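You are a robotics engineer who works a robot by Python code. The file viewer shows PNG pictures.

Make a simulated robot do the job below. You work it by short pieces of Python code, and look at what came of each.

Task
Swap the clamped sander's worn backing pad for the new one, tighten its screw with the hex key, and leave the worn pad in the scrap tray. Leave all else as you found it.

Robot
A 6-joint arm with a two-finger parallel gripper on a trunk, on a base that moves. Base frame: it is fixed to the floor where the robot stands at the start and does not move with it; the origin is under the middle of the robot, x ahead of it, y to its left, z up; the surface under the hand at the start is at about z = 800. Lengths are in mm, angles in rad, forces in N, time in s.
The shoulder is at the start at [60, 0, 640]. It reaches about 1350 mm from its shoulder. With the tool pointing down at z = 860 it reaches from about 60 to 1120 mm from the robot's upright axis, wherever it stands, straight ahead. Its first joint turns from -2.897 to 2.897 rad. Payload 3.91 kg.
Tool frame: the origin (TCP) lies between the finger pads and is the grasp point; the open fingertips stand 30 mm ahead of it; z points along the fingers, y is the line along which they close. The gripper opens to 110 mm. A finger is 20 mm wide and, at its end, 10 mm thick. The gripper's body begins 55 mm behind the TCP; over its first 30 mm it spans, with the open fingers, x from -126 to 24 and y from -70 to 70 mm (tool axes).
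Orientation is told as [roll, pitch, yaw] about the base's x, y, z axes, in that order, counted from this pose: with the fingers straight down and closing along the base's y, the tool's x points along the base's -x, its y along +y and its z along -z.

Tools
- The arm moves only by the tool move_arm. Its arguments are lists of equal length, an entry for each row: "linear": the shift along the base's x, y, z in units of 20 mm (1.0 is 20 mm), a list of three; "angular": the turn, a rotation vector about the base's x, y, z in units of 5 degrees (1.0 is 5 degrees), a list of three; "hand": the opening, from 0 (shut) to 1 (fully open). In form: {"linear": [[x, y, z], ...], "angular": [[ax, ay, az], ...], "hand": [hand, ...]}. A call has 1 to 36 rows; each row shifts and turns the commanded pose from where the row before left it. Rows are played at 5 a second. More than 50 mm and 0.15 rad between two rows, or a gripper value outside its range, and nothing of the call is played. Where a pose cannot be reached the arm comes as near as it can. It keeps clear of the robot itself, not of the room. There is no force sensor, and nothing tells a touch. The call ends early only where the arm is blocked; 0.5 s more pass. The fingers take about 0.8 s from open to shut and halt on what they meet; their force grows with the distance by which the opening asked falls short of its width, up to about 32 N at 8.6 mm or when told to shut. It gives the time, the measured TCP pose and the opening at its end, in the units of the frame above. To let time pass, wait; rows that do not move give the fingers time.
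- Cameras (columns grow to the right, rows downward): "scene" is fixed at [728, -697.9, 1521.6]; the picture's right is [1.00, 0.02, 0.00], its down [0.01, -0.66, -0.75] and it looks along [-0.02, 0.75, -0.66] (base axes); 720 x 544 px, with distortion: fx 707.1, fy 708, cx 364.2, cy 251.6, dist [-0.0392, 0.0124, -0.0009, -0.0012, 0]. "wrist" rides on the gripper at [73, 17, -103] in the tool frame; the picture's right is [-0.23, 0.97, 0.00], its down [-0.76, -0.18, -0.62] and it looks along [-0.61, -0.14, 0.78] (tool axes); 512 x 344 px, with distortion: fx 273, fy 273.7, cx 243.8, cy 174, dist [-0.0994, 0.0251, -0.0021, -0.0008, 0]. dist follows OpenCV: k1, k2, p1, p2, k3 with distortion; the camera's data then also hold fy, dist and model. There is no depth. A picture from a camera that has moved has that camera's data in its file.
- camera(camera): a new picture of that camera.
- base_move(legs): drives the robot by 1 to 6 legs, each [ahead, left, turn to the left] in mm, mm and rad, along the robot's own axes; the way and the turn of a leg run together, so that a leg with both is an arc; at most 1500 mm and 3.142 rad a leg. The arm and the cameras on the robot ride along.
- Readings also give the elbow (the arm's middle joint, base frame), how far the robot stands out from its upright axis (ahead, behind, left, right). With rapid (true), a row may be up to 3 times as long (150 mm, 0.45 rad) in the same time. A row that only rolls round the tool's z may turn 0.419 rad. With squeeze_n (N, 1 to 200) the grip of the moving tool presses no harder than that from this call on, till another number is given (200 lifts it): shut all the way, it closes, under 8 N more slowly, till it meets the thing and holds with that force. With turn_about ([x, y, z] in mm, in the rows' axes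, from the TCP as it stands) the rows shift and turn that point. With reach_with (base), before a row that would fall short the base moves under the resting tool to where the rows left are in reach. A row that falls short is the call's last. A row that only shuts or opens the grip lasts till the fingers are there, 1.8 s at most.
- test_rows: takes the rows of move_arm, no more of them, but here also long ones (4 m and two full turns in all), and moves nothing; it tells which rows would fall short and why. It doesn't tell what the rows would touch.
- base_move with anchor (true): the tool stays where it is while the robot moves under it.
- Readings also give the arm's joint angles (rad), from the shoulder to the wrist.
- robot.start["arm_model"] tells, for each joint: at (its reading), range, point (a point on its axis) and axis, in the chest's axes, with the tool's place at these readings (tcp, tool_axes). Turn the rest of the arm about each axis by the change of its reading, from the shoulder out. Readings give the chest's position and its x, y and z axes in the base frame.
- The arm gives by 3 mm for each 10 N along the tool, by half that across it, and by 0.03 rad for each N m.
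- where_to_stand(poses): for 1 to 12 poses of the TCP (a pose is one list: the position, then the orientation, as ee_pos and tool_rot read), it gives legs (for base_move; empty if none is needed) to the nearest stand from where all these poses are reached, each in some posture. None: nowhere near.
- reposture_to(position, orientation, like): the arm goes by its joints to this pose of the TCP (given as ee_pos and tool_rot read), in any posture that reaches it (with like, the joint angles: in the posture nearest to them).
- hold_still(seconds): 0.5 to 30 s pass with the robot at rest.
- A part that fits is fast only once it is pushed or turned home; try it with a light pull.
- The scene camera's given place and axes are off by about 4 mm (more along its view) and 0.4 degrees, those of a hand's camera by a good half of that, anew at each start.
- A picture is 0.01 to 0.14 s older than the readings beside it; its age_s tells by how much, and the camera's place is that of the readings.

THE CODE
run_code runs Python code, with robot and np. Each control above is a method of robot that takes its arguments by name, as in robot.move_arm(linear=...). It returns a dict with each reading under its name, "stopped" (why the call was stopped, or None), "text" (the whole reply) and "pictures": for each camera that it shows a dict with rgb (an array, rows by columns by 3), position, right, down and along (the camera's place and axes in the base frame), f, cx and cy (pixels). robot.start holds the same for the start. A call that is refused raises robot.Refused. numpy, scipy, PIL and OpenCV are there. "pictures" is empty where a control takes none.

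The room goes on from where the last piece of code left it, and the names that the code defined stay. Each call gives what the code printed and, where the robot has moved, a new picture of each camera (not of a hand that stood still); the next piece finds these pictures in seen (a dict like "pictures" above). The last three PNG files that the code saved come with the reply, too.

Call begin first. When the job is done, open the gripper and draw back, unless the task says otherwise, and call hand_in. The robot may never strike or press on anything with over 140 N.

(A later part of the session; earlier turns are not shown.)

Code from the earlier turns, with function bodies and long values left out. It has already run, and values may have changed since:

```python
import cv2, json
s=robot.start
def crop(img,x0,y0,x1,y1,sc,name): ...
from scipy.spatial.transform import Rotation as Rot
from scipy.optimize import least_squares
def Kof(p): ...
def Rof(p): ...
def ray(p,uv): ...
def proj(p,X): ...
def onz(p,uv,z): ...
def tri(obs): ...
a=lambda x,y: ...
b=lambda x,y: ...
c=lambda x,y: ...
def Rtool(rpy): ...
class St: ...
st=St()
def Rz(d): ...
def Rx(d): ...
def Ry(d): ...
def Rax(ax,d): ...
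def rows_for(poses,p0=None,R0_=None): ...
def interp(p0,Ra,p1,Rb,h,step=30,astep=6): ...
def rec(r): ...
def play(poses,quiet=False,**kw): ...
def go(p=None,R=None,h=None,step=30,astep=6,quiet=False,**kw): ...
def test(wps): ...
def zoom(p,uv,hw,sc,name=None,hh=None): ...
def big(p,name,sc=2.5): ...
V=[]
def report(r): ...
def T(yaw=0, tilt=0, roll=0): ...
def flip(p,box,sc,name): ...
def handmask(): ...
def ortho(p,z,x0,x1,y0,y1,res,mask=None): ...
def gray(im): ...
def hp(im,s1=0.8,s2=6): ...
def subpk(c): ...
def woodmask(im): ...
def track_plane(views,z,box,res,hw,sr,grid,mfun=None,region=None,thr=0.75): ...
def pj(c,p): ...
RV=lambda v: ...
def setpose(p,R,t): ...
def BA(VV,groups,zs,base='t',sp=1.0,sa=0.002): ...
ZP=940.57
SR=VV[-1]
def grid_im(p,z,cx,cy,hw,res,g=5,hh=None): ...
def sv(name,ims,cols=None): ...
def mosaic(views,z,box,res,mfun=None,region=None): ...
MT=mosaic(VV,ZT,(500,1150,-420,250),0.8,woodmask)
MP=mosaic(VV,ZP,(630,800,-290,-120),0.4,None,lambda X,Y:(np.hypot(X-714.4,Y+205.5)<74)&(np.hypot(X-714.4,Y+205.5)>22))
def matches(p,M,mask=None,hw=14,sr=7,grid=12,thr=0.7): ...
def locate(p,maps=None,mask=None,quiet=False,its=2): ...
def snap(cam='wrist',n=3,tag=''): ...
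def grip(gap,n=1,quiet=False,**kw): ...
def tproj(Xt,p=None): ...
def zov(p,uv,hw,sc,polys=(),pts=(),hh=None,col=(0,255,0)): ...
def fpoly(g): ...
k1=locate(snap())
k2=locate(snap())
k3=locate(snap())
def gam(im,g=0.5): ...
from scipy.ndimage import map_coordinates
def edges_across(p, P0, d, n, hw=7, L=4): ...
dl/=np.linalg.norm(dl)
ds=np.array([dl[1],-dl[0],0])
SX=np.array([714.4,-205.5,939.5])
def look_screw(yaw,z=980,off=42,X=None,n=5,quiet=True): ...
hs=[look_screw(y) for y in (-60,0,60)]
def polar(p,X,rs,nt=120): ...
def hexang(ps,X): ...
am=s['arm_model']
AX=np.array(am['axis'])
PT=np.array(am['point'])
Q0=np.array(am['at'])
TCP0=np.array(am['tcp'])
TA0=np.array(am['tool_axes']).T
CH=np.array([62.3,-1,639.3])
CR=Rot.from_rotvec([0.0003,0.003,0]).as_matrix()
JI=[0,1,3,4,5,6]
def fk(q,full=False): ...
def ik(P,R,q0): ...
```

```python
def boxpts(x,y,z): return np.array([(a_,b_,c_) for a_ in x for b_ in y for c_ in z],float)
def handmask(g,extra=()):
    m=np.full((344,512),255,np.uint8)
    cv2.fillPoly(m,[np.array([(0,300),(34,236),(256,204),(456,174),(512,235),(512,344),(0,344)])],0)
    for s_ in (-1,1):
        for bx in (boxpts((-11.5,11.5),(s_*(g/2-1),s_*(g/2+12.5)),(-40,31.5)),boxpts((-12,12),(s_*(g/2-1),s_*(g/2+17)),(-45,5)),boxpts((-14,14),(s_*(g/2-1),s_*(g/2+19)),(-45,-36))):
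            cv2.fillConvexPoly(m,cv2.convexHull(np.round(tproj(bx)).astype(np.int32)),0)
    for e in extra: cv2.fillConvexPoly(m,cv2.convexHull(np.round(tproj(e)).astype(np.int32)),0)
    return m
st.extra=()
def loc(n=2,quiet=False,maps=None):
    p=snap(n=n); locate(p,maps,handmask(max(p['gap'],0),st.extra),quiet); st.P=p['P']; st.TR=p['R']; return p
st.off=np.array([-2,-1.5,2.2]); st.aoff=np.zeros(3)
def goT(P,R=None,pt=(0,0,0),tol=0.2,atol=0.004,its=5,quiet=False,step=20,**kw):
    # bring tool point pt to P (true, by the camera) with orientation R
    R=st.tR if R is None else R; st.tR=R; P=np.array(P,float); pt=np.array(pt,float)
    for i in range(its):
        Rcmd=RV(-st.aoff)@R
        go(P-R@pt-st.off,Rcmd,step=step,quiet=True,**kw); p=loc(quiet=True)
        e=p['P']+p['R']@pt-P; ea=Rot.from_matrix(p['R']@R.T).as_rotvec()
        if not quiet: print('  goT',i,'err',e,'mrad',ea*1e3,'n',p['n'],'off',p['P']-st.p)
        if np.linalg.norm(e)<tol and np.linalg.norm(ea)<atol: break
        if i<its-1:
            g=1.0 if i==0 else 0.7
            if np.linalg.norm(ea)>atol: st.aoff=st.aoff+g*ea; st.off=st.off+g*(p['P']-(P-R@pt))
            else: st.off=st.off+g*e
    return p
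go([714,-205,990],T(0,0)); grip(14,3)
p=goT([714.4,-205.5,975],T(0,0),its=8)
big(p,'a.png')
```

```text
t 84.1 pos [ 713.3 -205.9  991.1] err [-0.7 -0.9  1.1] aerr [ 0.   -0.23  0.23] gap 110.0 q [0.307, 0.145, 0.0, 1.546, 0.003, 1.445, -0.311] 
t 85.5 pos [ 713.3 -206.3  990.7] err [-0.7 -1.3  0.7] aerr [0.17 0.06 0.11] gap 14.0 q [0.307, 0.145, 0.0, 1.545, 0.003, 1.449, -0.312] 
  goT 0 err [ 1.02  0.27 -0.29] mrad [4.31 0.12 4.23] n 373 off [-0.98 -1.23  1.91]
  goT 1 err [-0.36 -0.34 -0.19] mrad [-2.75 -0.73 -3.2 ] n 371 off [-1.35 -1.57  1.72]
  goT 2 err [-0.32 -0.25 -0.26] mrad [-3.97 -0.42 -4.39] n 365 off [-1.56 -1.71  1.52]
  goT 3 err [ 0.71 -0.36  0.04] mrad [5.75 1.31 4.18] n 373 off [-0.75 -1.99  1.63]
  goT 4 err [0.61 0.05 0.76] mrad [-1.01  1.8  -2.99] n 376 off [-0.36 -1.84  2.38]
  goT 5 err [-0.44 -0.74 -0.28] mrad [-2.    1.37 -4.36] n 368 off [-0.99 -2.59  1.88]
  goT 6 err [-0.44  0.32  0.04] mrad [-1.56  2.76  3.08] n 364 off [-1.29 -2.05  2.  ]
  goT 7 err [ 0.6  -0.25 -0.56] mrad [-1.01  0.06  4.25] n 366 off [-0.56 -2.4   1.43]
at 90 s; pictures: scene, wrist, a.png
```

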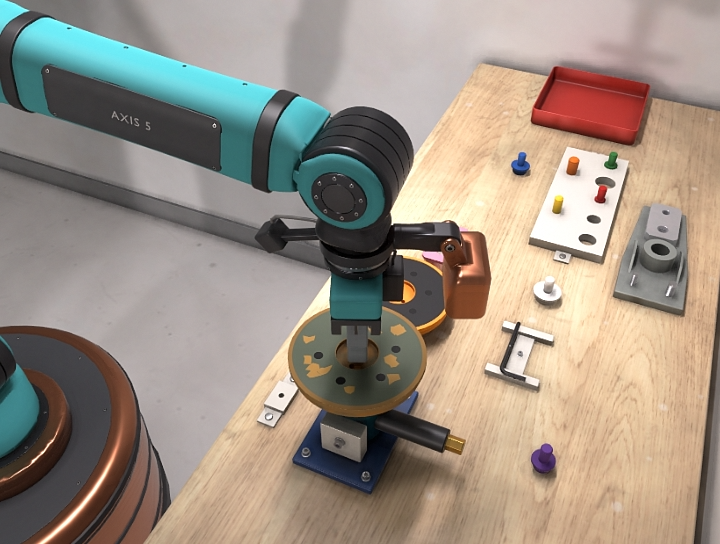

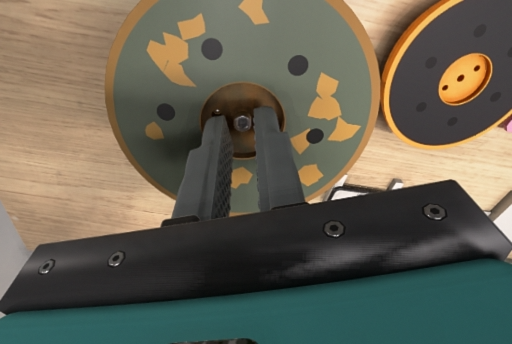

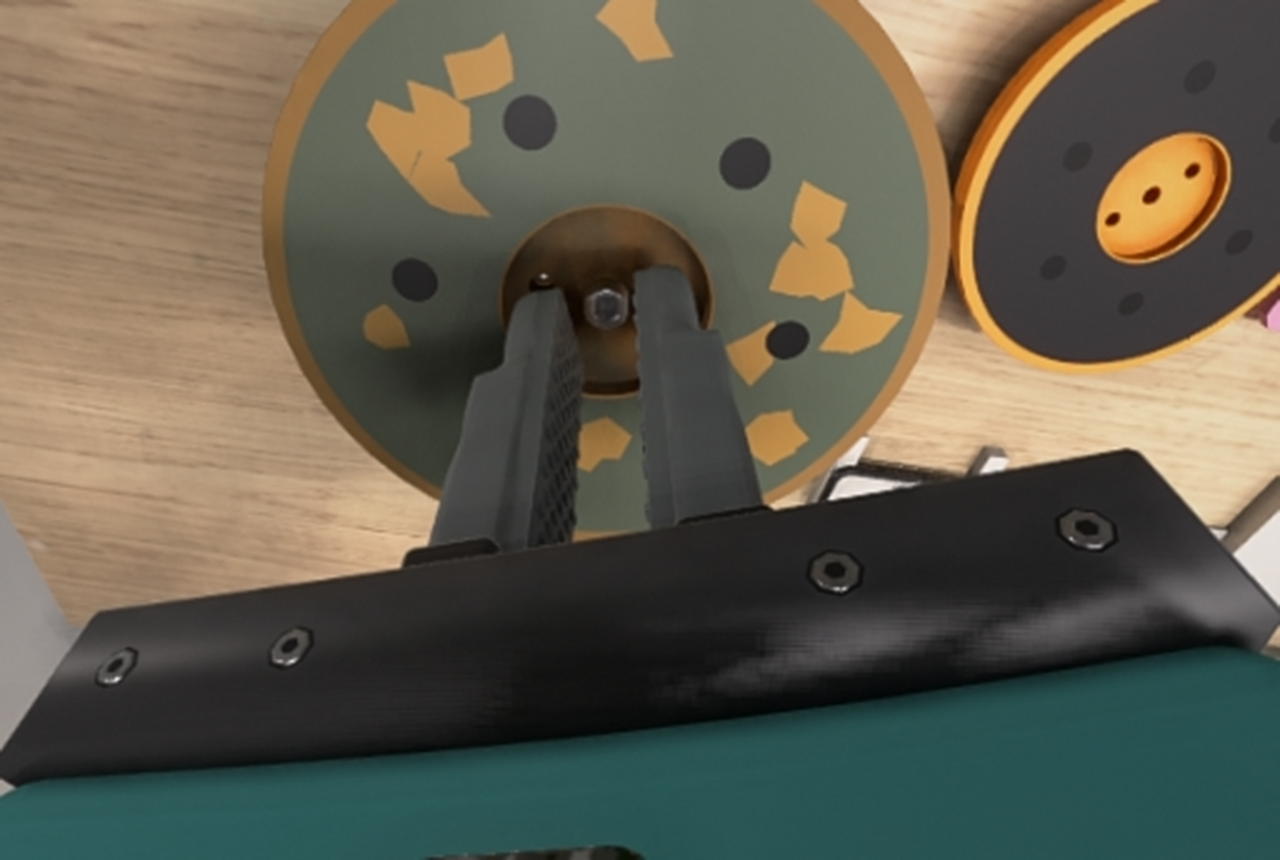

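```python
base=st.p.copy()
for ax in (0,1,2):
    print('axis',ax)
    for d in (0,0.3,0.6,0.9,1.2,1.5,1.2,0.9,0.6,0.3,0):
        v=np.zeros(3); v[ax]=d
        go(base+v,quiet=True); p=loc(n=1,quiet=True,maps=[MP])
        print(d,'tip',p['P']+p['R']@[0,0,30]-base+[0,0,30],'mrad',Rot.from_matrix(p['R']@st.R.T).as_rotvec()*1e3,st.last['joint angles'])
```

```text
axis 0
0 tip [-0.54 -2.32  2.06] mrad [ 0.81 -1.89  5.26] [0.305, 0.148, 0.0, 1.573, 0.002, 1.412, -0.309]
0.3 tip [-0.58 -2.29  2.01] mrad [ 0.74 -1.94  5.29] [0.305, 0.148, 0.0, 1.573, 0.002, 1.412, -0.309]
0.6 tip [-0.55 -2.12  1.69] mrad [ 0.7  -1.89  5.24] [0.305, 0.148, 0.0, 1.574, 0.002, 1.412, -0.309]
0.9 tip [-0.59 -2.11  1.69] mrad [ 0.82 -1.86  5.28] [0.305, 0.148, 0.0, 1.574, 0.002, 1.412, -0.309]
1.2 tip [ 0.31 -1.95  1.2 ] mrad [ 0.99 -0.55  5.14] [0.304, 0.15, 0.0, 1.573, 0.002, 1.412, -0.309]
1.5 tip [ 0.4  -1.92  1.24] mrad [ 0.67 -1.96  5.17] [0.304, 0.15, 0.0, 1.573, 0.002, 1.412, -0.307]
1.2 tip [-0.75 -1.71  2.05] mrad [ 0.91 -2.24  5.34] [0.304, 0.147, 0.0, 1.574, 0.002, 1.412, -0.309]
0.9 tip [-0.65 -1.76  1.88] mrad [ 0.71 -2.2   5.28] [0.304, 0.147, 0.0, 1.574, 0.002, 1.412, -0.309]
0.6 tip [-0.63 -1.73  1.88] mrad [ 0.74 -2.12  5.3 ] [0.304, 0.148, 0.0, 1.574, 0.002, 1.412, -0.309]
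0.3 tip [-0.63 -1.74  1.86] mrad [ 0.84 -2.14  5.4 ] [0.304, 0.148, 0.0, 1.574, 0.002, 1.412, -0.309]
0 tip [-1.69 -1.54  1.59] mrad [ 0.84 -1.92  5.26] [0.304, 0.145, 0.0, 1.576, 0.002, 1.41, -0.309]
axis 1
0 tip [-1.68 -1.57  1.49] mrad [ 0.68 -1.93  5.21] [0.304, 0.145, 0.0, 1.576, 0.002, 1.41, -0.309]
0.3 tip [-1.66 -1.55  1.45] mrad [ 0.72 -1.9   5.28] [0.304, 0.147, 0.0, 1.576, 0.002, 1.412, -0.309]
0.6 tip [-1.67 -1.56  1.45] mrad [ 0.74 -1.81  5.23] [0.304, 0.147, 0.0, 1.576, 0.002, 1.412, -0.309]
0.9 tip [-1.77 -0.23  1.76] mrad [ 0.69 -1.82  5.37] [0.302, 0.145, 0.0, 1.578, 0.002, 1.412, -0.307]
1.2 tip [-1.79 -0.13  1.74] mrad [ 0.69 -1.79  5.28] [0.302, 0.145, 0.0, 1.578, 0.002, 1.412, -0.307]
1.5 tip [-1.81 -0.14  1.72] mrad [ 0.74 -1.72  5.16] [0.302, 0.145, 0.0, 1.578, 0.002, 1.412, -0.307]
1.2 tip [-1.8  -0.14  1.71] mrad [ 0.73 -1.76  5.25] [0.302, 0.145, 0.0, 1.578, 0.002, 1.412, -0.307]
0.9 tip [-1.79 -0.17  1.73] mrad [ 0.72 -1.69  5.25] [0.302, 0.145, 0.0, 1.578, 0.002, 1.412, -0.307]
0.6 tip [-1.8  -0.15  1.71] mrad [ 0.69 -1.86  5.16] [0.302, 0.145, 0.0, 1.578, 0.002, 1.412, -0.307]
0.3 tip [-1.79 -0.92  1.36] mrad [ 0.71 -2.    5.32] [0.304, 0.145, 0.0, 1.578, 0.002, 1.41, -0.307]
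0 tip [-1.82 -1.77  1.85] mrad [ 0.8  -1.93  5.27] [0.305, 0.145, 0.0, 1.576, 0.002, 1.412, -0.309]
axis 2
0 tip [-1.79 -1.85  1.88] mrad [ 0.86 -1.83  5.34] [0.305, 0.145, 0.0, 1.576, 0.002, 1.412, -0.309]
0.3 tip [-1.78 -1.84  1.86] mrad [ 0.8  -1.82  5.3 ] [0.305, 0.145, 0.0, 1.576, 0.002, 1.412, -0.309]
0.6 tip [-1.79 -1.82  1.89] mrad [ 0.73 -1.94  5.32] [0.305, 0.145, 0.0, 1.576, 0.002, 1.412, -0.309]
0.9 tip [-1.84 -1.6   2.53] mrad [ 0.76 -1.79  5.36] [0.305, 0.145, 0.0, 1.574, 0.002, 1.414, -0.309]
1.2 tip [-1.82 -1.62  2.52] mrad [ 0.61 -1.83  5.37] [0.305, 0.145, 0.0, 1.574, 0.002, 1.414, -0.309]
1.5 tip [-1.67 -1.38  3.34] mrad [ 0.59 -1.93  5.37] [0.304, 0.145, 0.0, 1.574, 0.002, 1.414, -0.309]
1.2 tip [-1.73 -1.44  3.32] mrad [ 0.63 -1.98  5.25] [0.304, 0.145, 0.0, 1.574, 0.002, 1.414, -0.309]
0.9 tip [-1.71 -1.42  3.29] mrad [ 0.77 -1.73  5.32] [0.304, 0.145, 0.0, 1.574, 0.002, 1.414, -0.309]
0.6 tip [-1.7  -1.44  3.3 ] mrad [ 0.62 -1.89  5.35] [0.304, 0.145, 0.0, 1.574, 0.002, 1.414, -0.309]
0.3 tip [-1.71 -1.42  3.29] mrad [ 0.76 -1.73  5.3 ] [0.304, 0.145, 0.0, 1.574, 0.002, 1.414, -0.309]
0 tip [-1.72 -1.22  2.9 ] mrad [ 0.71 -1.94  5.3 ] [0.304, 0.145, 0.0, 1.574, 0.002, 1.414, -0.309]
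at 101 s; pictures: scene, wrist
```

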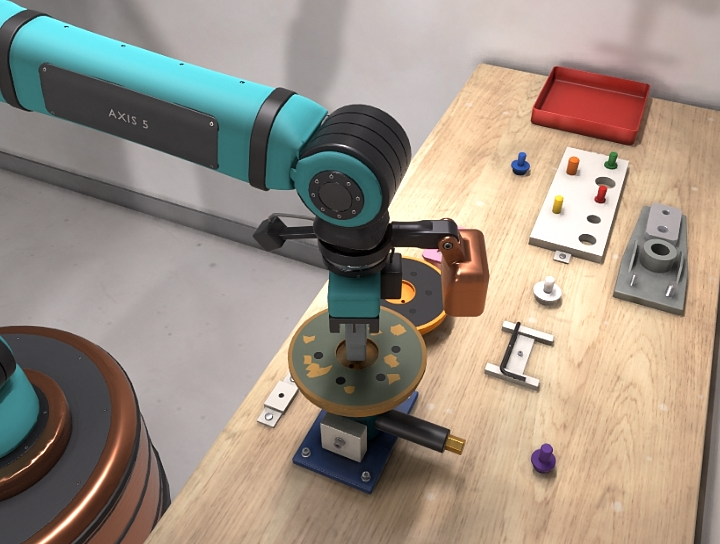

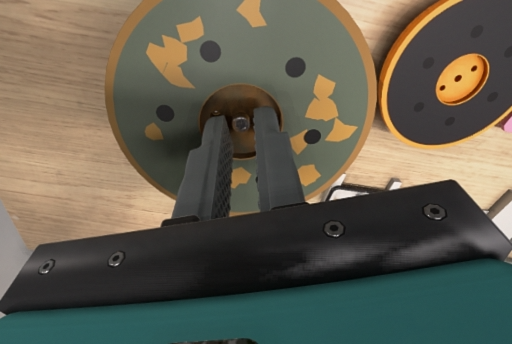

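```python
for ax in (0,1):
    print('axis',ax)
    for d in (0,0,0.3,0.6,0.9,1.2,1.5,0.9,0.3):
        v=np.zeros(3); v[ax]=d
        play([(base+v+[0,0,4],st.R,st.h),(base+v+[0,0,8],st.R,st.h),(base+v+[0,0,8],st.R,st.h),(base+v+[0,0,4],st.R,st.h),(base+v,st.R,st.h)],True); p=loc(n=1,quiet=True,maps=[MP])
        print(d,'tip-cmd',p['P']+p['R']@[0,0,30]-base+[0,0,30]-v,'mrad',Rot.from_matrix(p['R']@st.R.T).as_rotvec()*1e3,st.last['joint angles'])
```

```text
axis 0
0 tip-cmd [-1.01 -1.57  2.09] mrad [ 0.6  -1.87  5.34] [0.304, 0.147, 0.0, 1.574, 0.002, 1.412, -0.309]
0 tip-cmd [-1.33 -1.93  2.2 ] mrad [ 0.68 -2.1   5.3 ] [0.305, 0.147, 0.0, 1.574, 0.002, 1.412, -0.309]
0.3 tip-cmd [-1.2  -1.89  2.35] mrad [ 0.76 -2.07  5.3 ] [0.304, 0.147, 0.0, 1.573, 0.002, 1.414, -0.309]
0.6 tip-cmd [-0.71 -2.07  2.43] mrad [ 0.66 -1.89  5.23] [0.304, 0.148, 0.0, 1.571, 0.002, 1.414, -0.309]
0.9 tip-cmd [-1.26 -1.26  1.72] mrad [ 0.47 -2.09  5.2 ] [0.304, 0.148, 0.0, 1.574, 0.002, 1.412, -0.307]
1.2 tip-cmd [-1.54 -1.71  2.3 ] mrad [ 0.65 -1.98  5.15] [0.304, 0.148, 0.0, 1.573, 0.002, 1.412, -0.309]
1.5 tip-cmd [-1.46 -0.82  2.59] mrad [ 0.77 -2.09  5.27] [0.302, 0.148, 0.0, 1.573, 0.002, 1.414, -0.307]
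0.9 tip-cmd [-1.37 -0.8   2.62] mrad [ 0.71 -2.1   5.36] [0.304, 0.147, 0.0, 1.573, 0.002, 1.414, -0.307]
0.3 tip-cmd [-1.27 -1.16  2.7 ] mrad [ 0.72 -2.12  5.26] [0.304, 0.147, 0.0, 1.574, 0.002, 1.414, -0.307]
axis 1
0 tip-cmd [-1.29 -1.36  2.14] mrad [ 0.72 -1.97  5.33] [0.304, 0.147, 0.0, 1.574, 0.002, 1.412, -0.309]
0 tip-cmd [-1.44 -1.42  2.4 ] mrad [ 0.78 -2.03  5.32] [0.304, 0.145, 0.0, 1.574, 0.002, 1.412, -0.309]
0.3 tip-cmd [-1.11 -1.    1.8 ] mrad [ 0.82 -1.93  5.36] [0.304, 0.147, 0.0, 1.576, 0.002, 1.412, -0.307]
0.6 tip-cmd [-1.2  -1.02  2.71] mrad [ 0.59 -1.86  5.24] [0.302, 0.145, 0.0, 1.574, 0.002, 1.414, -0.307]
0.9 tip-cmd [-1.44 -1.31  2.28] mrad [ 0.6  -1.97  5.29] [0.302, 0.145, 0.0, 1.576, 0.002, 1.412, -0.307]
1.2 tip-cmd [-0.41 -0.81  2.53] mrad [ 0.61 -1.87  5.32] [0.302, 0.147, 0.0, 1.574, 0.002, 1.414, -0.305]
1.5 tip-cmd [-1.41 -1.4   1.65] mrad [ 0.84 -1.99  5.27] [0.302, 0.145, 0.0, 1.578, 0.002, 1.41, -0.305]
0.9 tip-cmd [-1.62 -0.94  1.04] mrad [ 0.8  -1.89  5.3 ] [0.302, 0.145, 0.0, 1.578, 0.002, 1.41, -0.307]
0.3 tip-cmd [-0.79 -1.71  0.87] mrad [ 0.67 -1.9   5.24] [0.304, 0.147, 0.0, 1.576, 0.002, 1.41, -0.307]
at 127 s; pictures: scene, wrist
```

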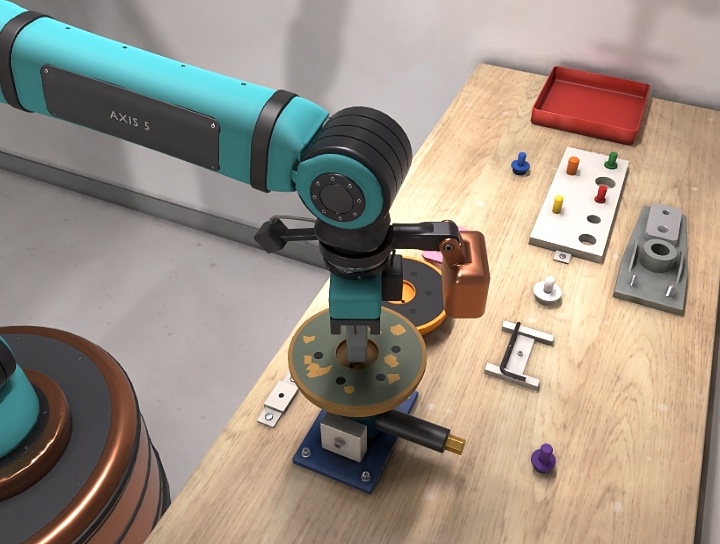

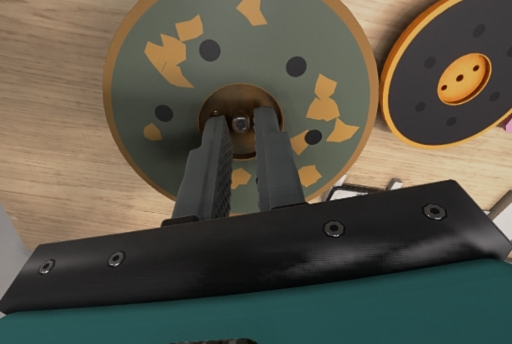

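```python
def fine(P,R=None,pt=(0,0,30),tol=0.3,ztol=0.5,its=8,quiet=False,maps=None,up=1.5,step=15,rot=True):
    # bring tool point pt to true place P; orientation is commanded once
    P=np.array(P,float); pt=np.array(pt,float); R=st.R if R is None else R
    off=st.off.copy()
    for i in range(its):
        q=P-R@pt-off
        if i>0 and np.linalg.norm(q-st.p)<1.3: play([(q+[0,0,up],R,st.h),(q+[0,0,up],R,st.h),(q,R,st.h)],True)
        else: go(q,R,step=step,quiet=True)
        p=loc(n=1,quiet=True,maps=maps); e=p['P']+p['R']@pt-P
        off=off+e*(1 if i==0 else 0.75)
        if np.hypot(*e[:2])<tol and abs(e[2])<ztol: break
    st.off=p['P']+p['R']@pt-(st.p+R@pt)
    if not quiet: print('  fine',i,'err',e,'mrad',Rot.from_matrix(p['R']@R.T).as_rotvec()*1e3,'n',p['n'],'off',st.off)
    return p
def state(pt=(0,0,30),maps=None,n=1,tag=''):
    p=loc(n=n,quiet=True,maps=maps); pt=np.array(pt,float); X=p['P']+p['R']@pt
    print(tag,'pt',X,'dev',X-(st.p+st.R@pt)-st.off,'mrad',Rot.from_matrix(p['R']@st.R.T).as_rotvec()*1e3,'gap',st.last['finger_gap'],'n',p['n']); return p
go(st.p+[0,0,3],T(0,0),quiet=True)
fine([714.4,-205.5,942],T(0,0),tol=0.5)
p0=fine([714.4,-205.5,935.5],T(0,0),ztol=0.4)
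grip(0,4); p1=state()
sv('a.png',[gam(zoom(p,(244,130),40,8),0.7) for p in (p0,p1)])
```

```text
fine 1 err [ 0.15  0.37 -0.15] mrad [-0.39 -4.77  4.35] n 350 off [-0.67 -1.81  1.28]
  fine 5 err [ 0.04 -0.08 -0.33] mrad [-0.33 -4.49  4.25] n 327 off [-0.75 -1.82  2.02]
t 135.5 pos [ 714.7 -205.1  966.3] err [-0.49 -1.34  3.15] aerr [-0.11 -0.17  0.29] gap 8.4 q [0.305, 0.148, 0.0, 1.59, 0.0, 1.396, -0.309] 
 pt [ 714.41 -206.    935.11] dev [-0.03 -0.42 -0.06] mrad [-0.84 -3.38  3.82] gap 8.4 n 337
at 136 s; pictures: scene, wrist, a.png
```

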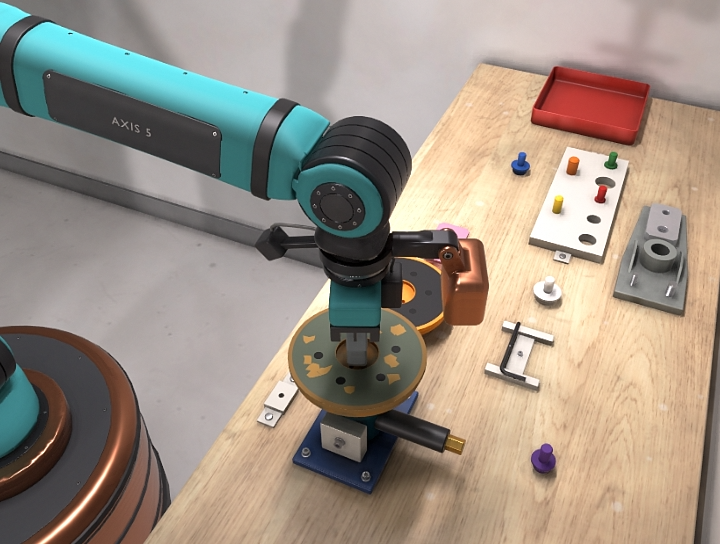

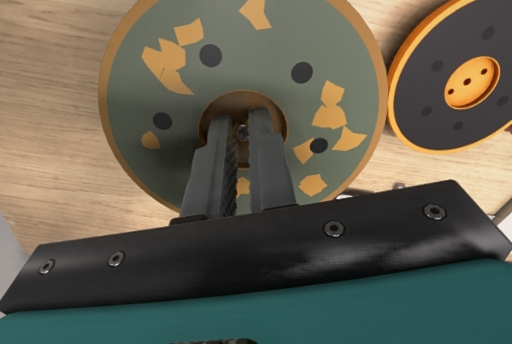

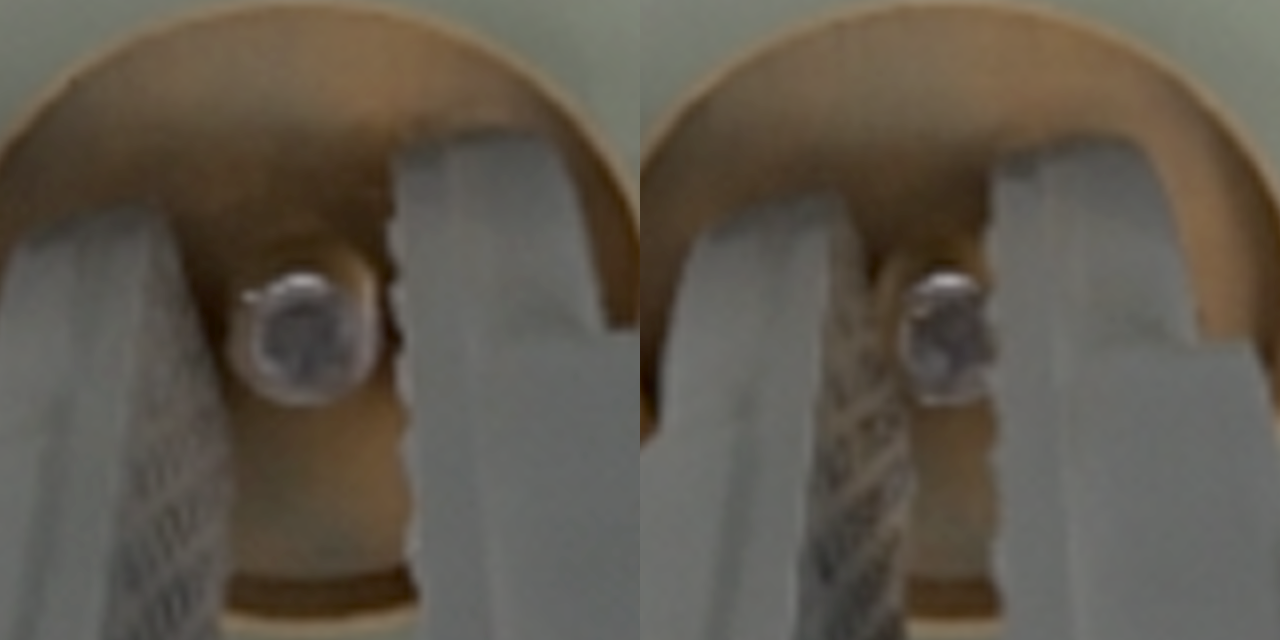

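```python
ims=[]
for y in (3,8,15,30):
    go(st.p,T(y,0),astep=3,quiet=True); p=state(maps=[MT],tag='table'); state(maps=[MP],tag='pad'); ims.append(grid_im(p,939.5,714.4,-205.5,10,0.05,0))
grip(14,3,True); go(st.p+[0,0,15],quiet=True)
hs2=[look_screw(y) for y in (0,-60)]
sv('a.png',[gam(i,0.7) for i in ims]+[grid_im(p,939.5,714.4,-205.5,10,0.05,2) for p in hs2+[hs[1],hs[0]]],4)
```

```text
table pt [ 714.61 -205.65  935.22] dev [ 0.18 -0.07  0.05] mrad [-2.84 -1.33 -4.79] gap 8.4 n 122
pad pt [ 714.42 -206.01  935.12] dev [-0.01 -0.43 -0.05] mrad [-2.76 -2.78 -4.42] gap 8.4 n 201
table pt [ 714.5  -205.59  935.43] dev [ 0.06 -0.01  0.25] mrad [ 0.21 -2.29 -2.68] gap 8.4 n 118
pad pt [ 714.43 -206.01  935.13] dev [-0.   -0.43 -0.05] mrad [ 0.66 -3.42 -2.5 ] gap 8.4 n 201
table pt [ 714.53 -205.56  935.23] dev [0.09 0.02 0.06] mrad [-0.93 -1.1   0.83] gap 8.4 n 150
pad pt [ 714.45 -206.03  935.15] dev [ 0.02 -0.45 -0.02] mrad [-0.14 -1.66  0.77] gap 8.4 n 204
table pt [ 714.55 -205.84  935.28] dev [ 0.11 -0.26  0.11] mrad [-2.9  -1.84  2.13] gap 8.4 n 274
pad pt [ 714.57 -206.06  935.16] dev [ 0.13 -0.49 -0.02] mrad [-2.78 -1.97  2.21] gap 8.4 n 193
  loc 113 [106, 134] px 0.09 P [ 754.55 -216.95  981.83] -cmd [-1.85 -1.45  1.83] [5.9  5.82 2.35] sd [0.03 0.02 0.04]
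  loc 114 [277, 141] px 0.08 P [ 724.65 -248.49  982.62] -cmd [-2.09 -1.62  2.62] [ 7.2  -1.4   2.97] sd [0.02 0.02 0.03]
at 145 s; pictures: scene, wrist, a.png
```

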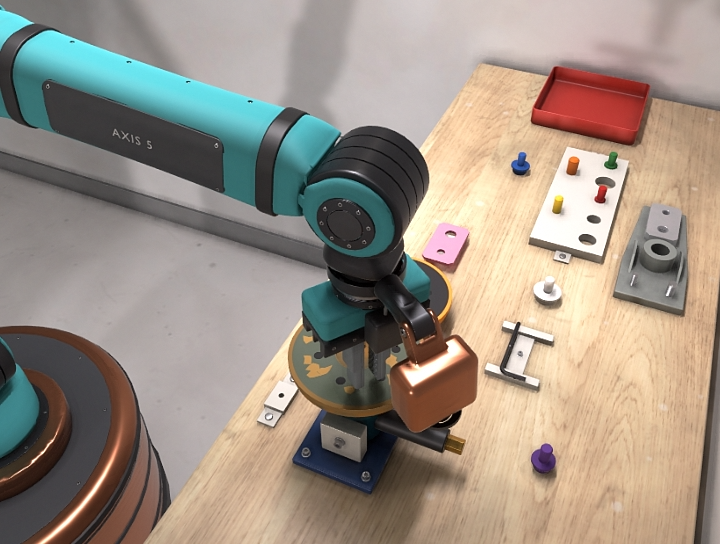

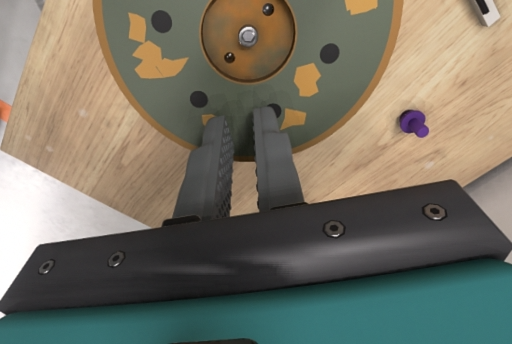

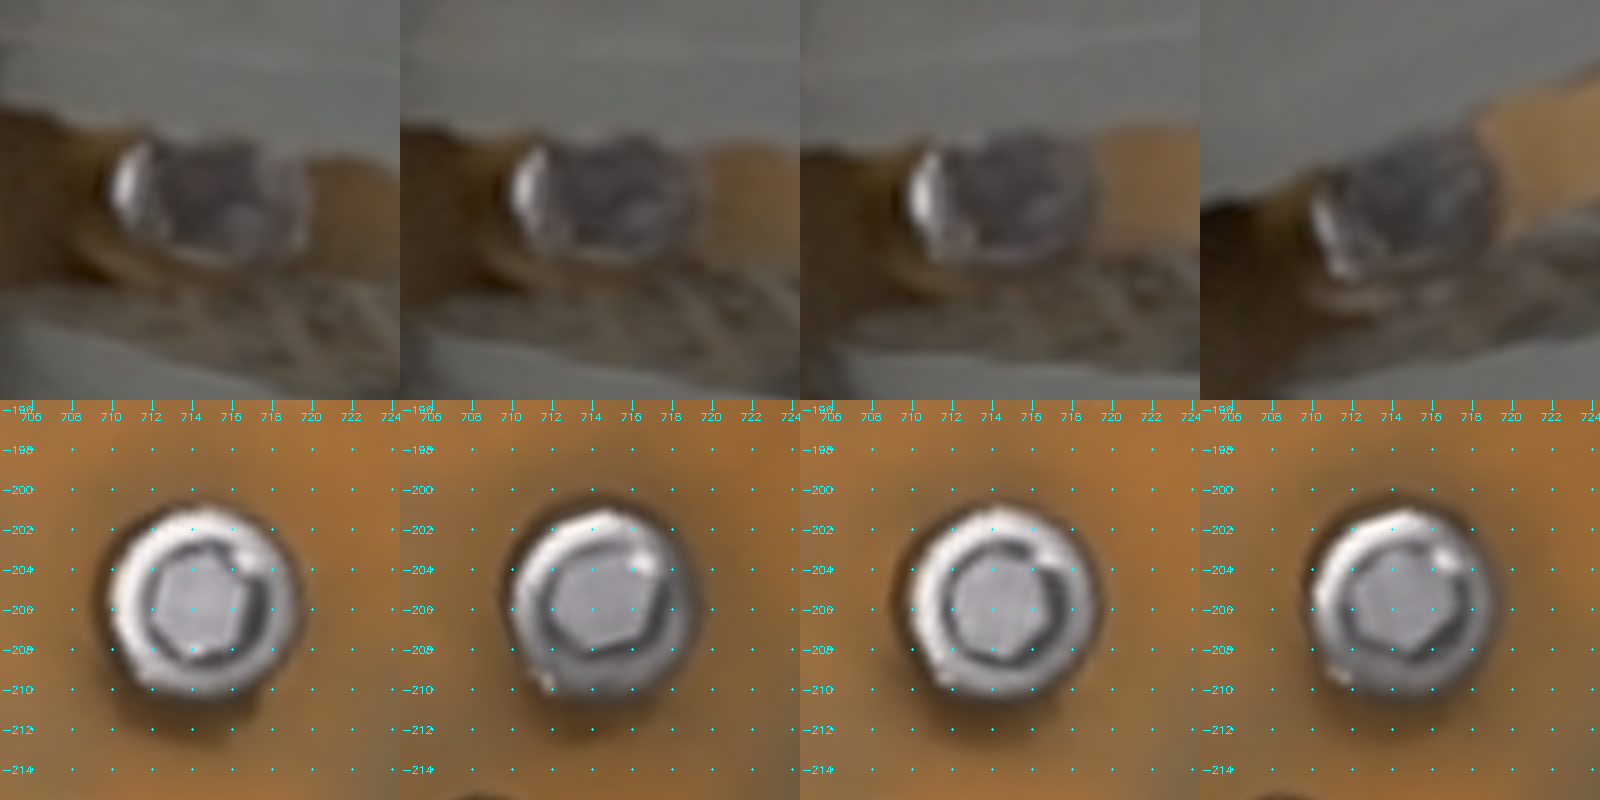

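```python
print(test([([714,-205,990],T(-100,0)),([714,-205,970],T(-175,0)),([714,-205,970],T(-90,0)),([714,-205,970],T(0,0)),([714,-205,970],T(90,0)),([714,-205,970],T(145,0))]))
st.yaw=-60
def spin(y1,dz=0,astep=12,h=None,quiet=True,**kw):
    y0=st.yaw; n=int(np.ceil(abs(y1-y0)/astep)); h=st.h if h is None else h; p0=st.p.copy(); Rr=st.R.copy()
    r=play([(p0+[0,0,dz*i/n],Rz((y1-y0)*i/n)@Rr,h) for i in range(1,n+1)],quiet,**kw); st.yaw=y1; return r
CX=np.array([714.4,-205.6])
def tipat(z,yaw): return np.r_[CX,z]-T(yaw,0)@np.array([0,0.3,0])
go([715,-204,980],T(-60,0),quiet=True); spin(-150,astep=20)
fine(tipat(942,-150),T(-150,0),tol=0.6)
fine(tipat(935.6,-150),T(-150,0),tol=0.4,ztol=0.4)
grip(0,4); state()
for y in (-50,50,140):
    spin(y,dz=0.28); state(tag=str(y))
go(st.p+[0,0,2],quiet=True); state(tag='pull')
p=snap('scene'); sv('a.png',[zoom(p,proj(p,SX),40,8),gam(zoom(st.W,(244,130),40,8),0.7)])
```

```text
every row is in reach
  fine 7 err [0.28 0.12 0.14] mrad [ 0.77 -2.76  3.07] n 299 off [-1.88 -0.32  2.21]
  fine 7 err [ 0.21  0.07 -0.2 ] mrad [ 0.67 -2.8   2.93] n 281 off [-2.43 -0.26  2.45]
t 162.4 pos [ 715.  -205.2  965.7] err [-1.89 -0.19  2.75] aerr [ 0.01 -0.13  0.23] gap 8.7 q [0.305, 0.15, 0.0, 1.588, 0.0, 1.398, 2.309] 
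 pt [ 714.53 -205.44  935.28] dev [ 0.07 -0.17 -0.12] mrad [ 1.33 -2.03  2.7 ] gap 8.7 n 290
-50 pt [ 714.31 -205.82  935.48] dev [-0.15 -0.55 -0.2 ] mrad [0.91 1.87 2.02] gap 8.6 n 500
50 pt [ 714.74 -205.96  935.77] dev [ 0.28 -0.68 -0.19] mrad [-2.52  0.7   1.98] gap 8.6 n 474
140 pt [ 714.78 -205.57  936.03] dev [ 0.32 -0.3  -0.21] mrad [0.27 1.05 0.73] gap 8.6 n 354
pull pt [ 714.76 -205.6   936.03] dev [ 0.3  -0.32 -2.21] mrad [ 0.05  2.24 -0.63] gap 8.6 n 340
at 170 s; pictures: scene, wrist, a.png
```

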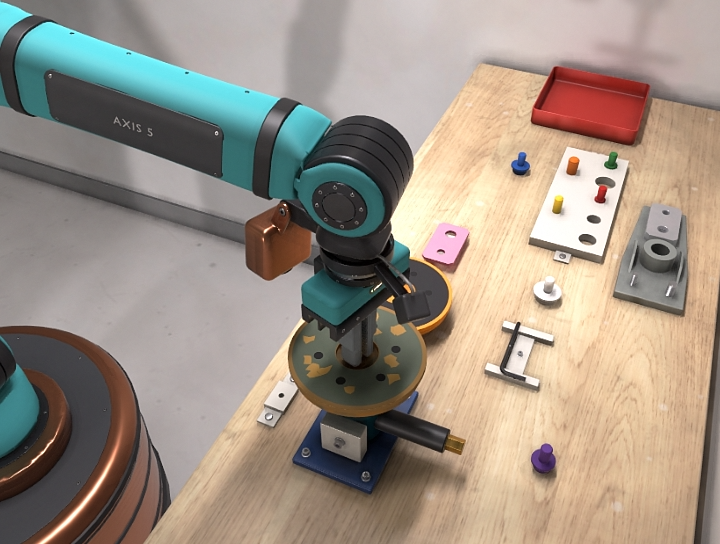

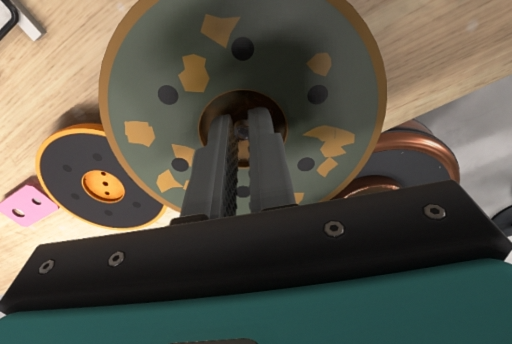

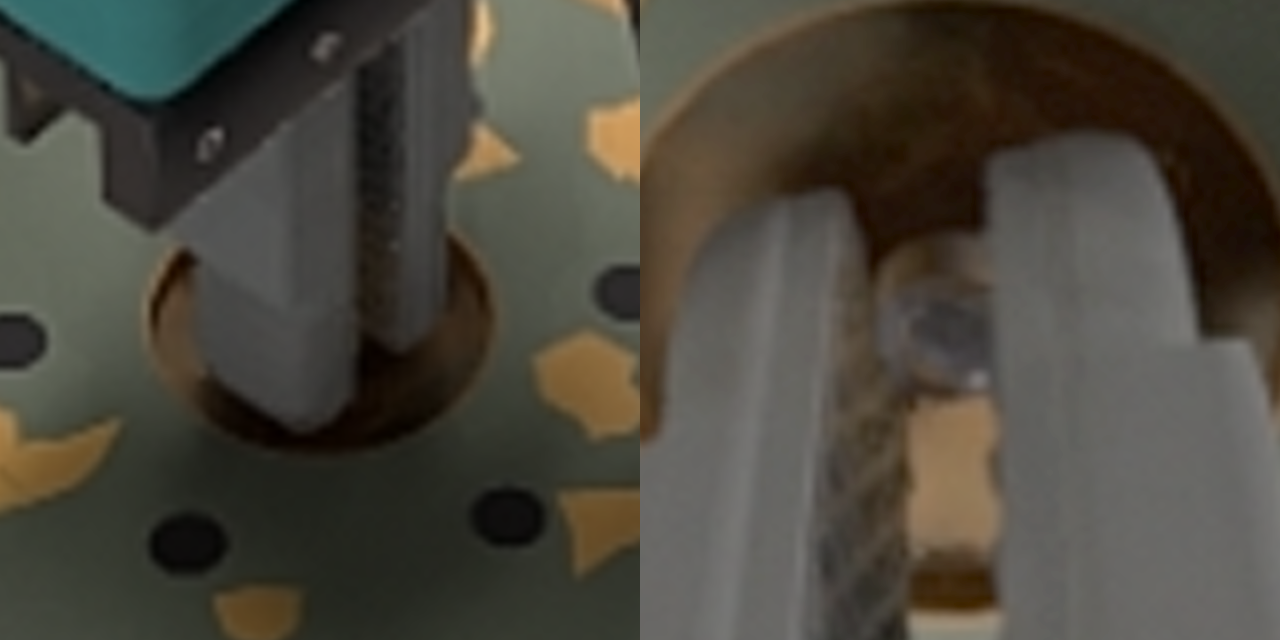

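```python
st.turn=320.
def unstroke():
    go(st.p-[0,0,2],quiet=True); grip(15,3,True)
    spin(-150,astep=20)
    fine(tipat(934.9+st.turn/360,-150),T(-150,0),tol=0.5,ztol=0.5,its=4,maps=[MP],quiet=True)
    grip(0,4,True); a_=loc(1,True,[MP])['P'][2]
    spin(140,dz=0.8); b_=loc(1,True,[MP])['P'][2]; st.turn+=290
    go(st.p+[0,0,2],quiet=True); c_=loc(1,True,[MP])['P'][2]
    print('turns %.2f'%(st.turn/360),'tip %.2f rise %.2f pull %.2f'%(a_-30,b_-a_,c_-b_),'gap',st.last['finger_gap'],'t',st.last['time_s'])
    return c_-b_
for k in range(4):
    if unstroke()>0.8: break
p=snap('scene'); sv('a.png',[zoom(p,proj(p,SX),40,8),gam(zoom(st.W,(244,130),40,8),0.7)])
```

```text
turns 1.69 tip 935.99 rise 0.65 pull -0.01 gap 8.9 t 183.4
turns 2.50 tip 937.94 rise 0.66 pull 0.00 gap 8.4 t 198.1
turns 3.31 tip 937.48 rise 0.75 pull 0.01 gap 8.7 t 213.4
turns 4.11 tip 938.15 rise 0.69 pull 0.02 gap 8.7 t 226.5
at 227 s; pictures: scene, wrist, a.png
```

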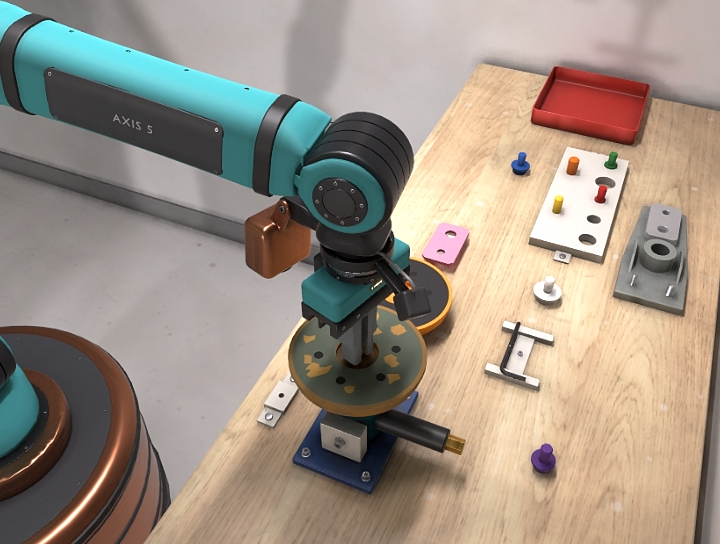

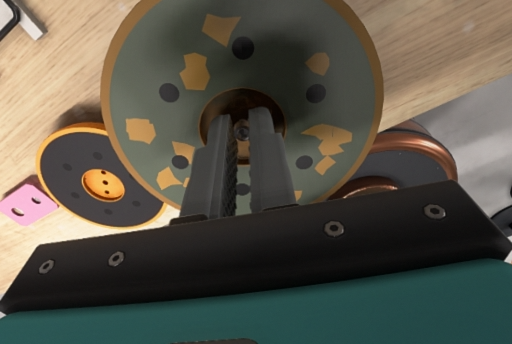

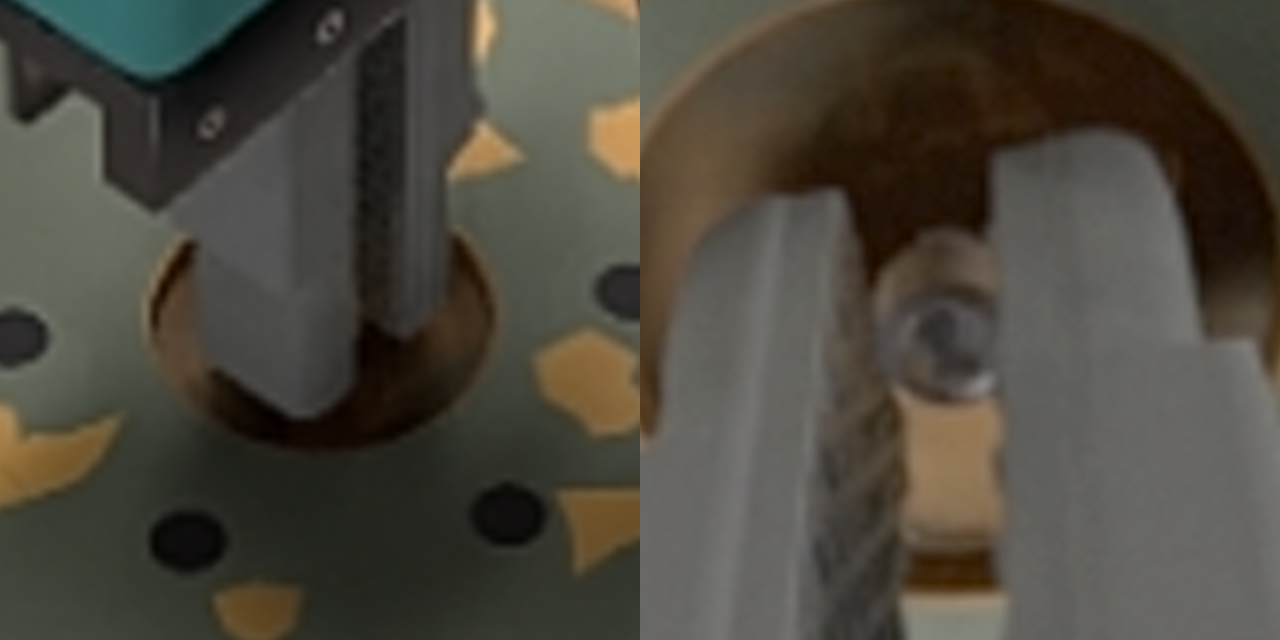

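```python
for k in range(5):
    if unstroke()>0.8: break
p=snap('scene'); sv('a.png',[zoom(p,proj(p,SX),40,8),gam(zoom(st.W,(244,130),40,8),0.7)])
```

```text
turns 4.92 tip 938.53 rise 0.72 pull 0.03 gap 8.7 t 239.7
turns 5.72 tip 939.67 rise 0.04 pull 1.46 gap 8.7 t 254.3
at 254 s; pictures: scene, wrist, a.png
```

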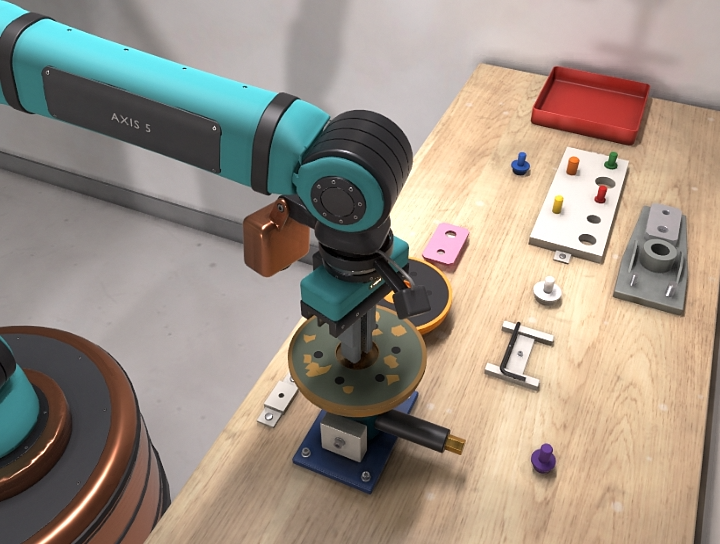

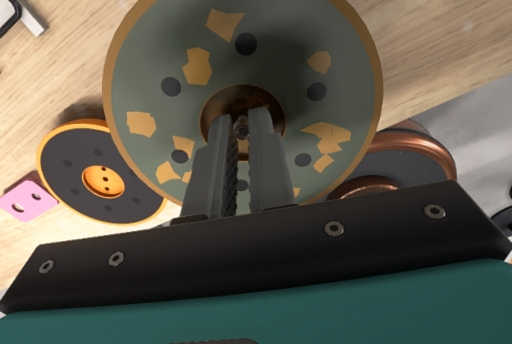

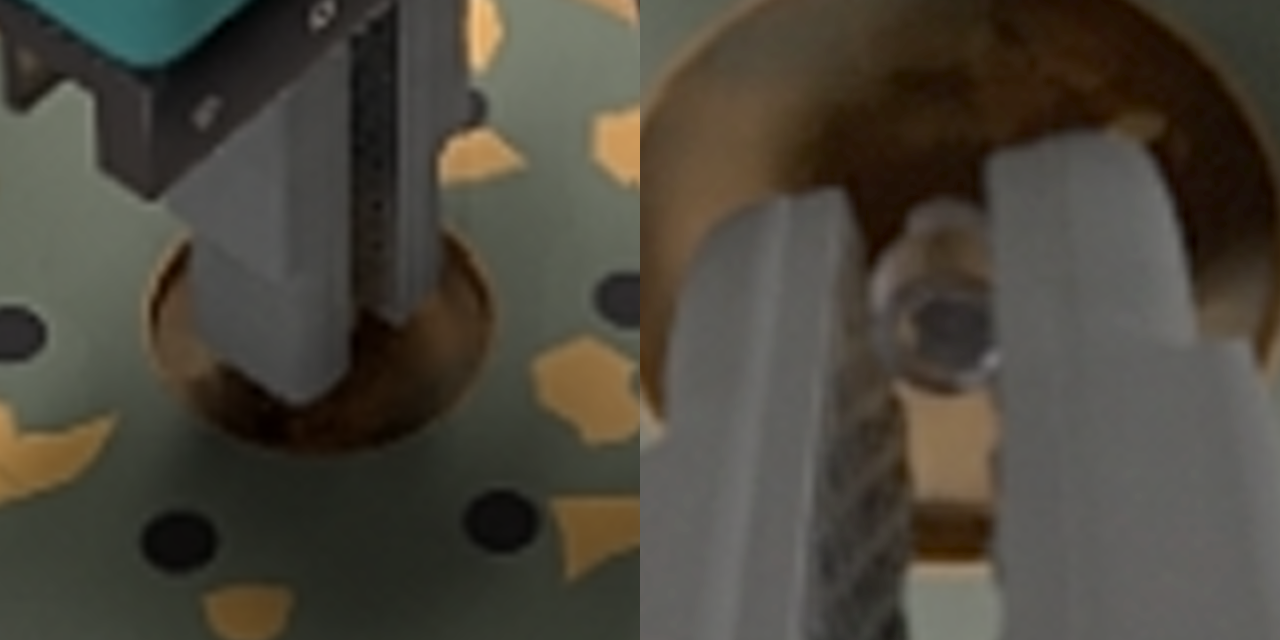

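```python
pt_=state(maps=[MT],tag='table',n=3); pp=state(maps=[MP],tag='pad',n=3)
def padpose(p,M=MP):
    # p located on table; returns pad motion
    X,U=matches(p,M,handmask(p['gap'],st.extra) if p['cam']=='wrist' else None,sr=12)
    c=np.r_[CX,ZP]
    f=lambda d:(proj(p,(X-c)@RV(d[3:]*1e-3).T+c+d[:3])-U).ravel()
    o=least_squares(f,np.zeros(6),loss='soft_l1',f_scale=0.2); print('pad shift',o.x[:3],'rot deg',np.degrees(o.x[3:]*1e-3),len(X),np.median(abs(o.fun))); return o.x
padpose(pt_); padpose(snap('scene'))
```

```text
table pt [ 714.04 -204.98  941.32] dev [ 0.14  0.39 -1.21] mrad [0.28 0.08 9.91] gap 8.7 n 149
pad pt [ 714.18 -204.99  941.16] dev [ 0.28  0.38 -1.38] mrad [ 1.55 -1.33 33.01] gap 8.7 n 192
pad shift [-0.16  0.    0.15] rot deg [ 0.07 -0.04 -1.45] 206 0.16174972848665448
pad shift [-0.04  0.31 -0.47] rot deg [ 0.13  0.06 -1.4 ] 267 0.11119016110785651
at 254 s; pictures: none, as the robot has not moved
```

```python
MAPS=[MT]
go(st.p+[0,0,6],step=1.5,quiet=True); p=state(tag='up6'); padpose(p)
go(st.p+[0,0,20],step=3,quiet=True); p=state(tag='up26'); padpose(p)
go(st.p+[0,0,30],quiet=True); spin(90); p=state(n=4); q=snap('scene',4)
sv('a.png',[zoom(q,proj(q,p['P']+[0,0,-30]),40,9),gam(zoom(p,(244,120),40,9),0.7)])
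```

```text
up6 pt [ 714.69 -205.41  946.74] dev [ 0.79 -0.05 -1.8 ] mrad [1.72 1.41 9.35] gap 8.7 n 167
pad shift [-0.06 -0.23  0.08] rot deg [ 0.11 -0.03 -1.45] 206 0.14544980168876975
up26 pt [ 713.94 -206.15  967.14] dev [ 0.05 -0.78 -1.39] mrad [0.73 0.52 8.99] gap 8.7 n 150
pad shift [-0.2  -0.26 -0.01] rot deg [ 0.04 -0.1  -1.48] 212 0.13803890312146905
 pt [ 714.1  -205.66  997.93] dev [ 0.2 -0.3 -0.6] mrad [ 2.04 -0.37  9.37] gap 8.7 n 505
at 260 s; pictures: scene, wrist, a.png
```

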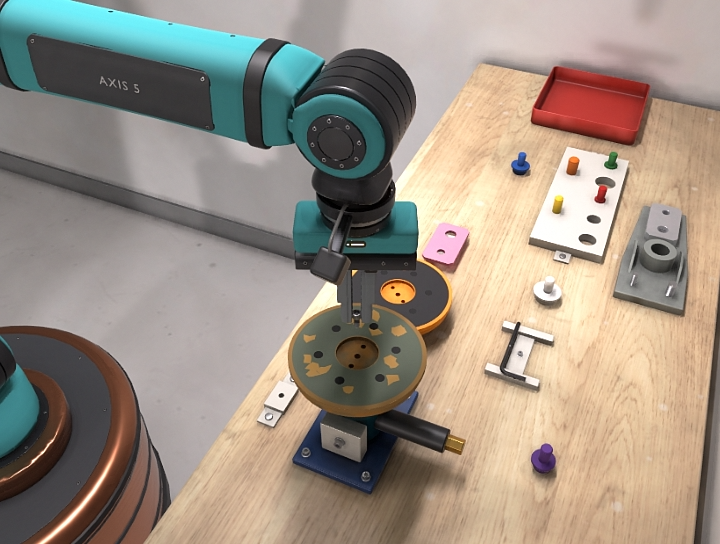

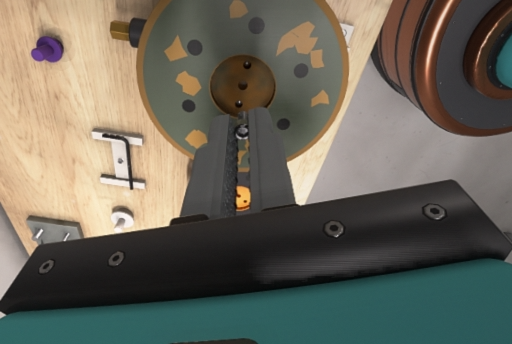

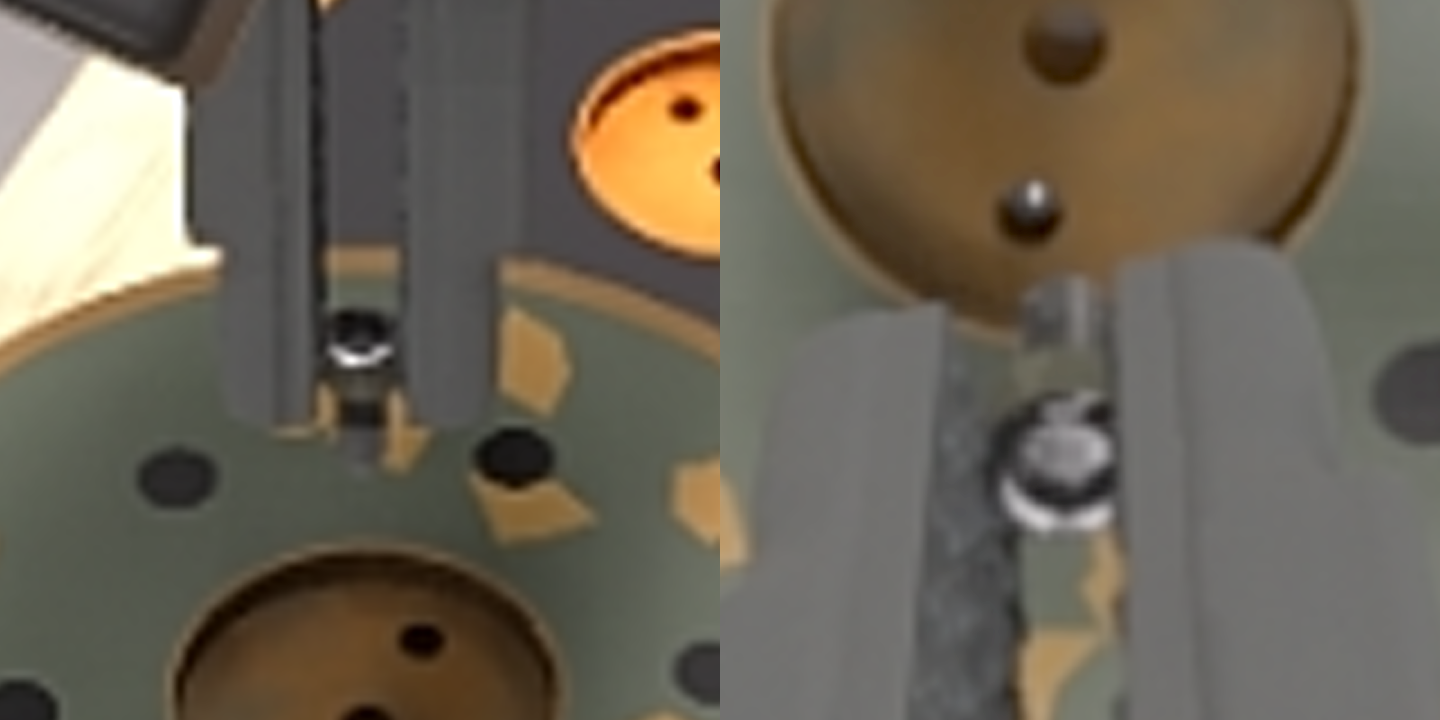

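```python
go([650,-300,1080],T(90,0),quiet=True); go([600,-420,1180],T(90,-25)); q1=snap('scene',5); w1=snap(n=5)
go([600,-420,1180],Rx(-25)@T(0,0)); q2=snap('scene',5); w2=snap(n=5)
def toolpt(p,X): return p['tp']+np.array(X)@p['tR'].T
def cyl(c0,c1,r,n=24):
    th=np.linspace(0,2*np.pi,n); ring=np.c_[np.cos(th),np.sin(th),0*th]*r; return [np.array(c0)+ring,np.array(c1)+ring]
ims=[]
for q in (q1,q2): ims.append(zov(q,proj(q,toolpt(q,[0,0,33])),30,12,[proj(q,toolpt(q,f_)) for f_ in fpoly(8.7)]))
for w in (w1,w2): ims.append(gam(zoom(w,(244,125),30,12),0.7))
sv('a.png',ims,2)
```

```text
t 263.0 pos [ 598.8 -421.7 1179.3] err [-1.2 -1.7 -0.7] aerr [0.02 0.1  0.48] gap 8.7 q [0.557, 0.089, 0.0, 1.307, -0.367, 1.504, -2.155] 
t 267.2 pos [ 598.8 -421.4 1176. ] err [-1.2 -1.4 -4. ] aerr [0.08 0.17 0.29] gap 8.7 q [0.557, 0.089, 0.0, 1.307, -0.365, 1.508, -0.583]
at 267 s; pictures: scene, wrist, a.png
```

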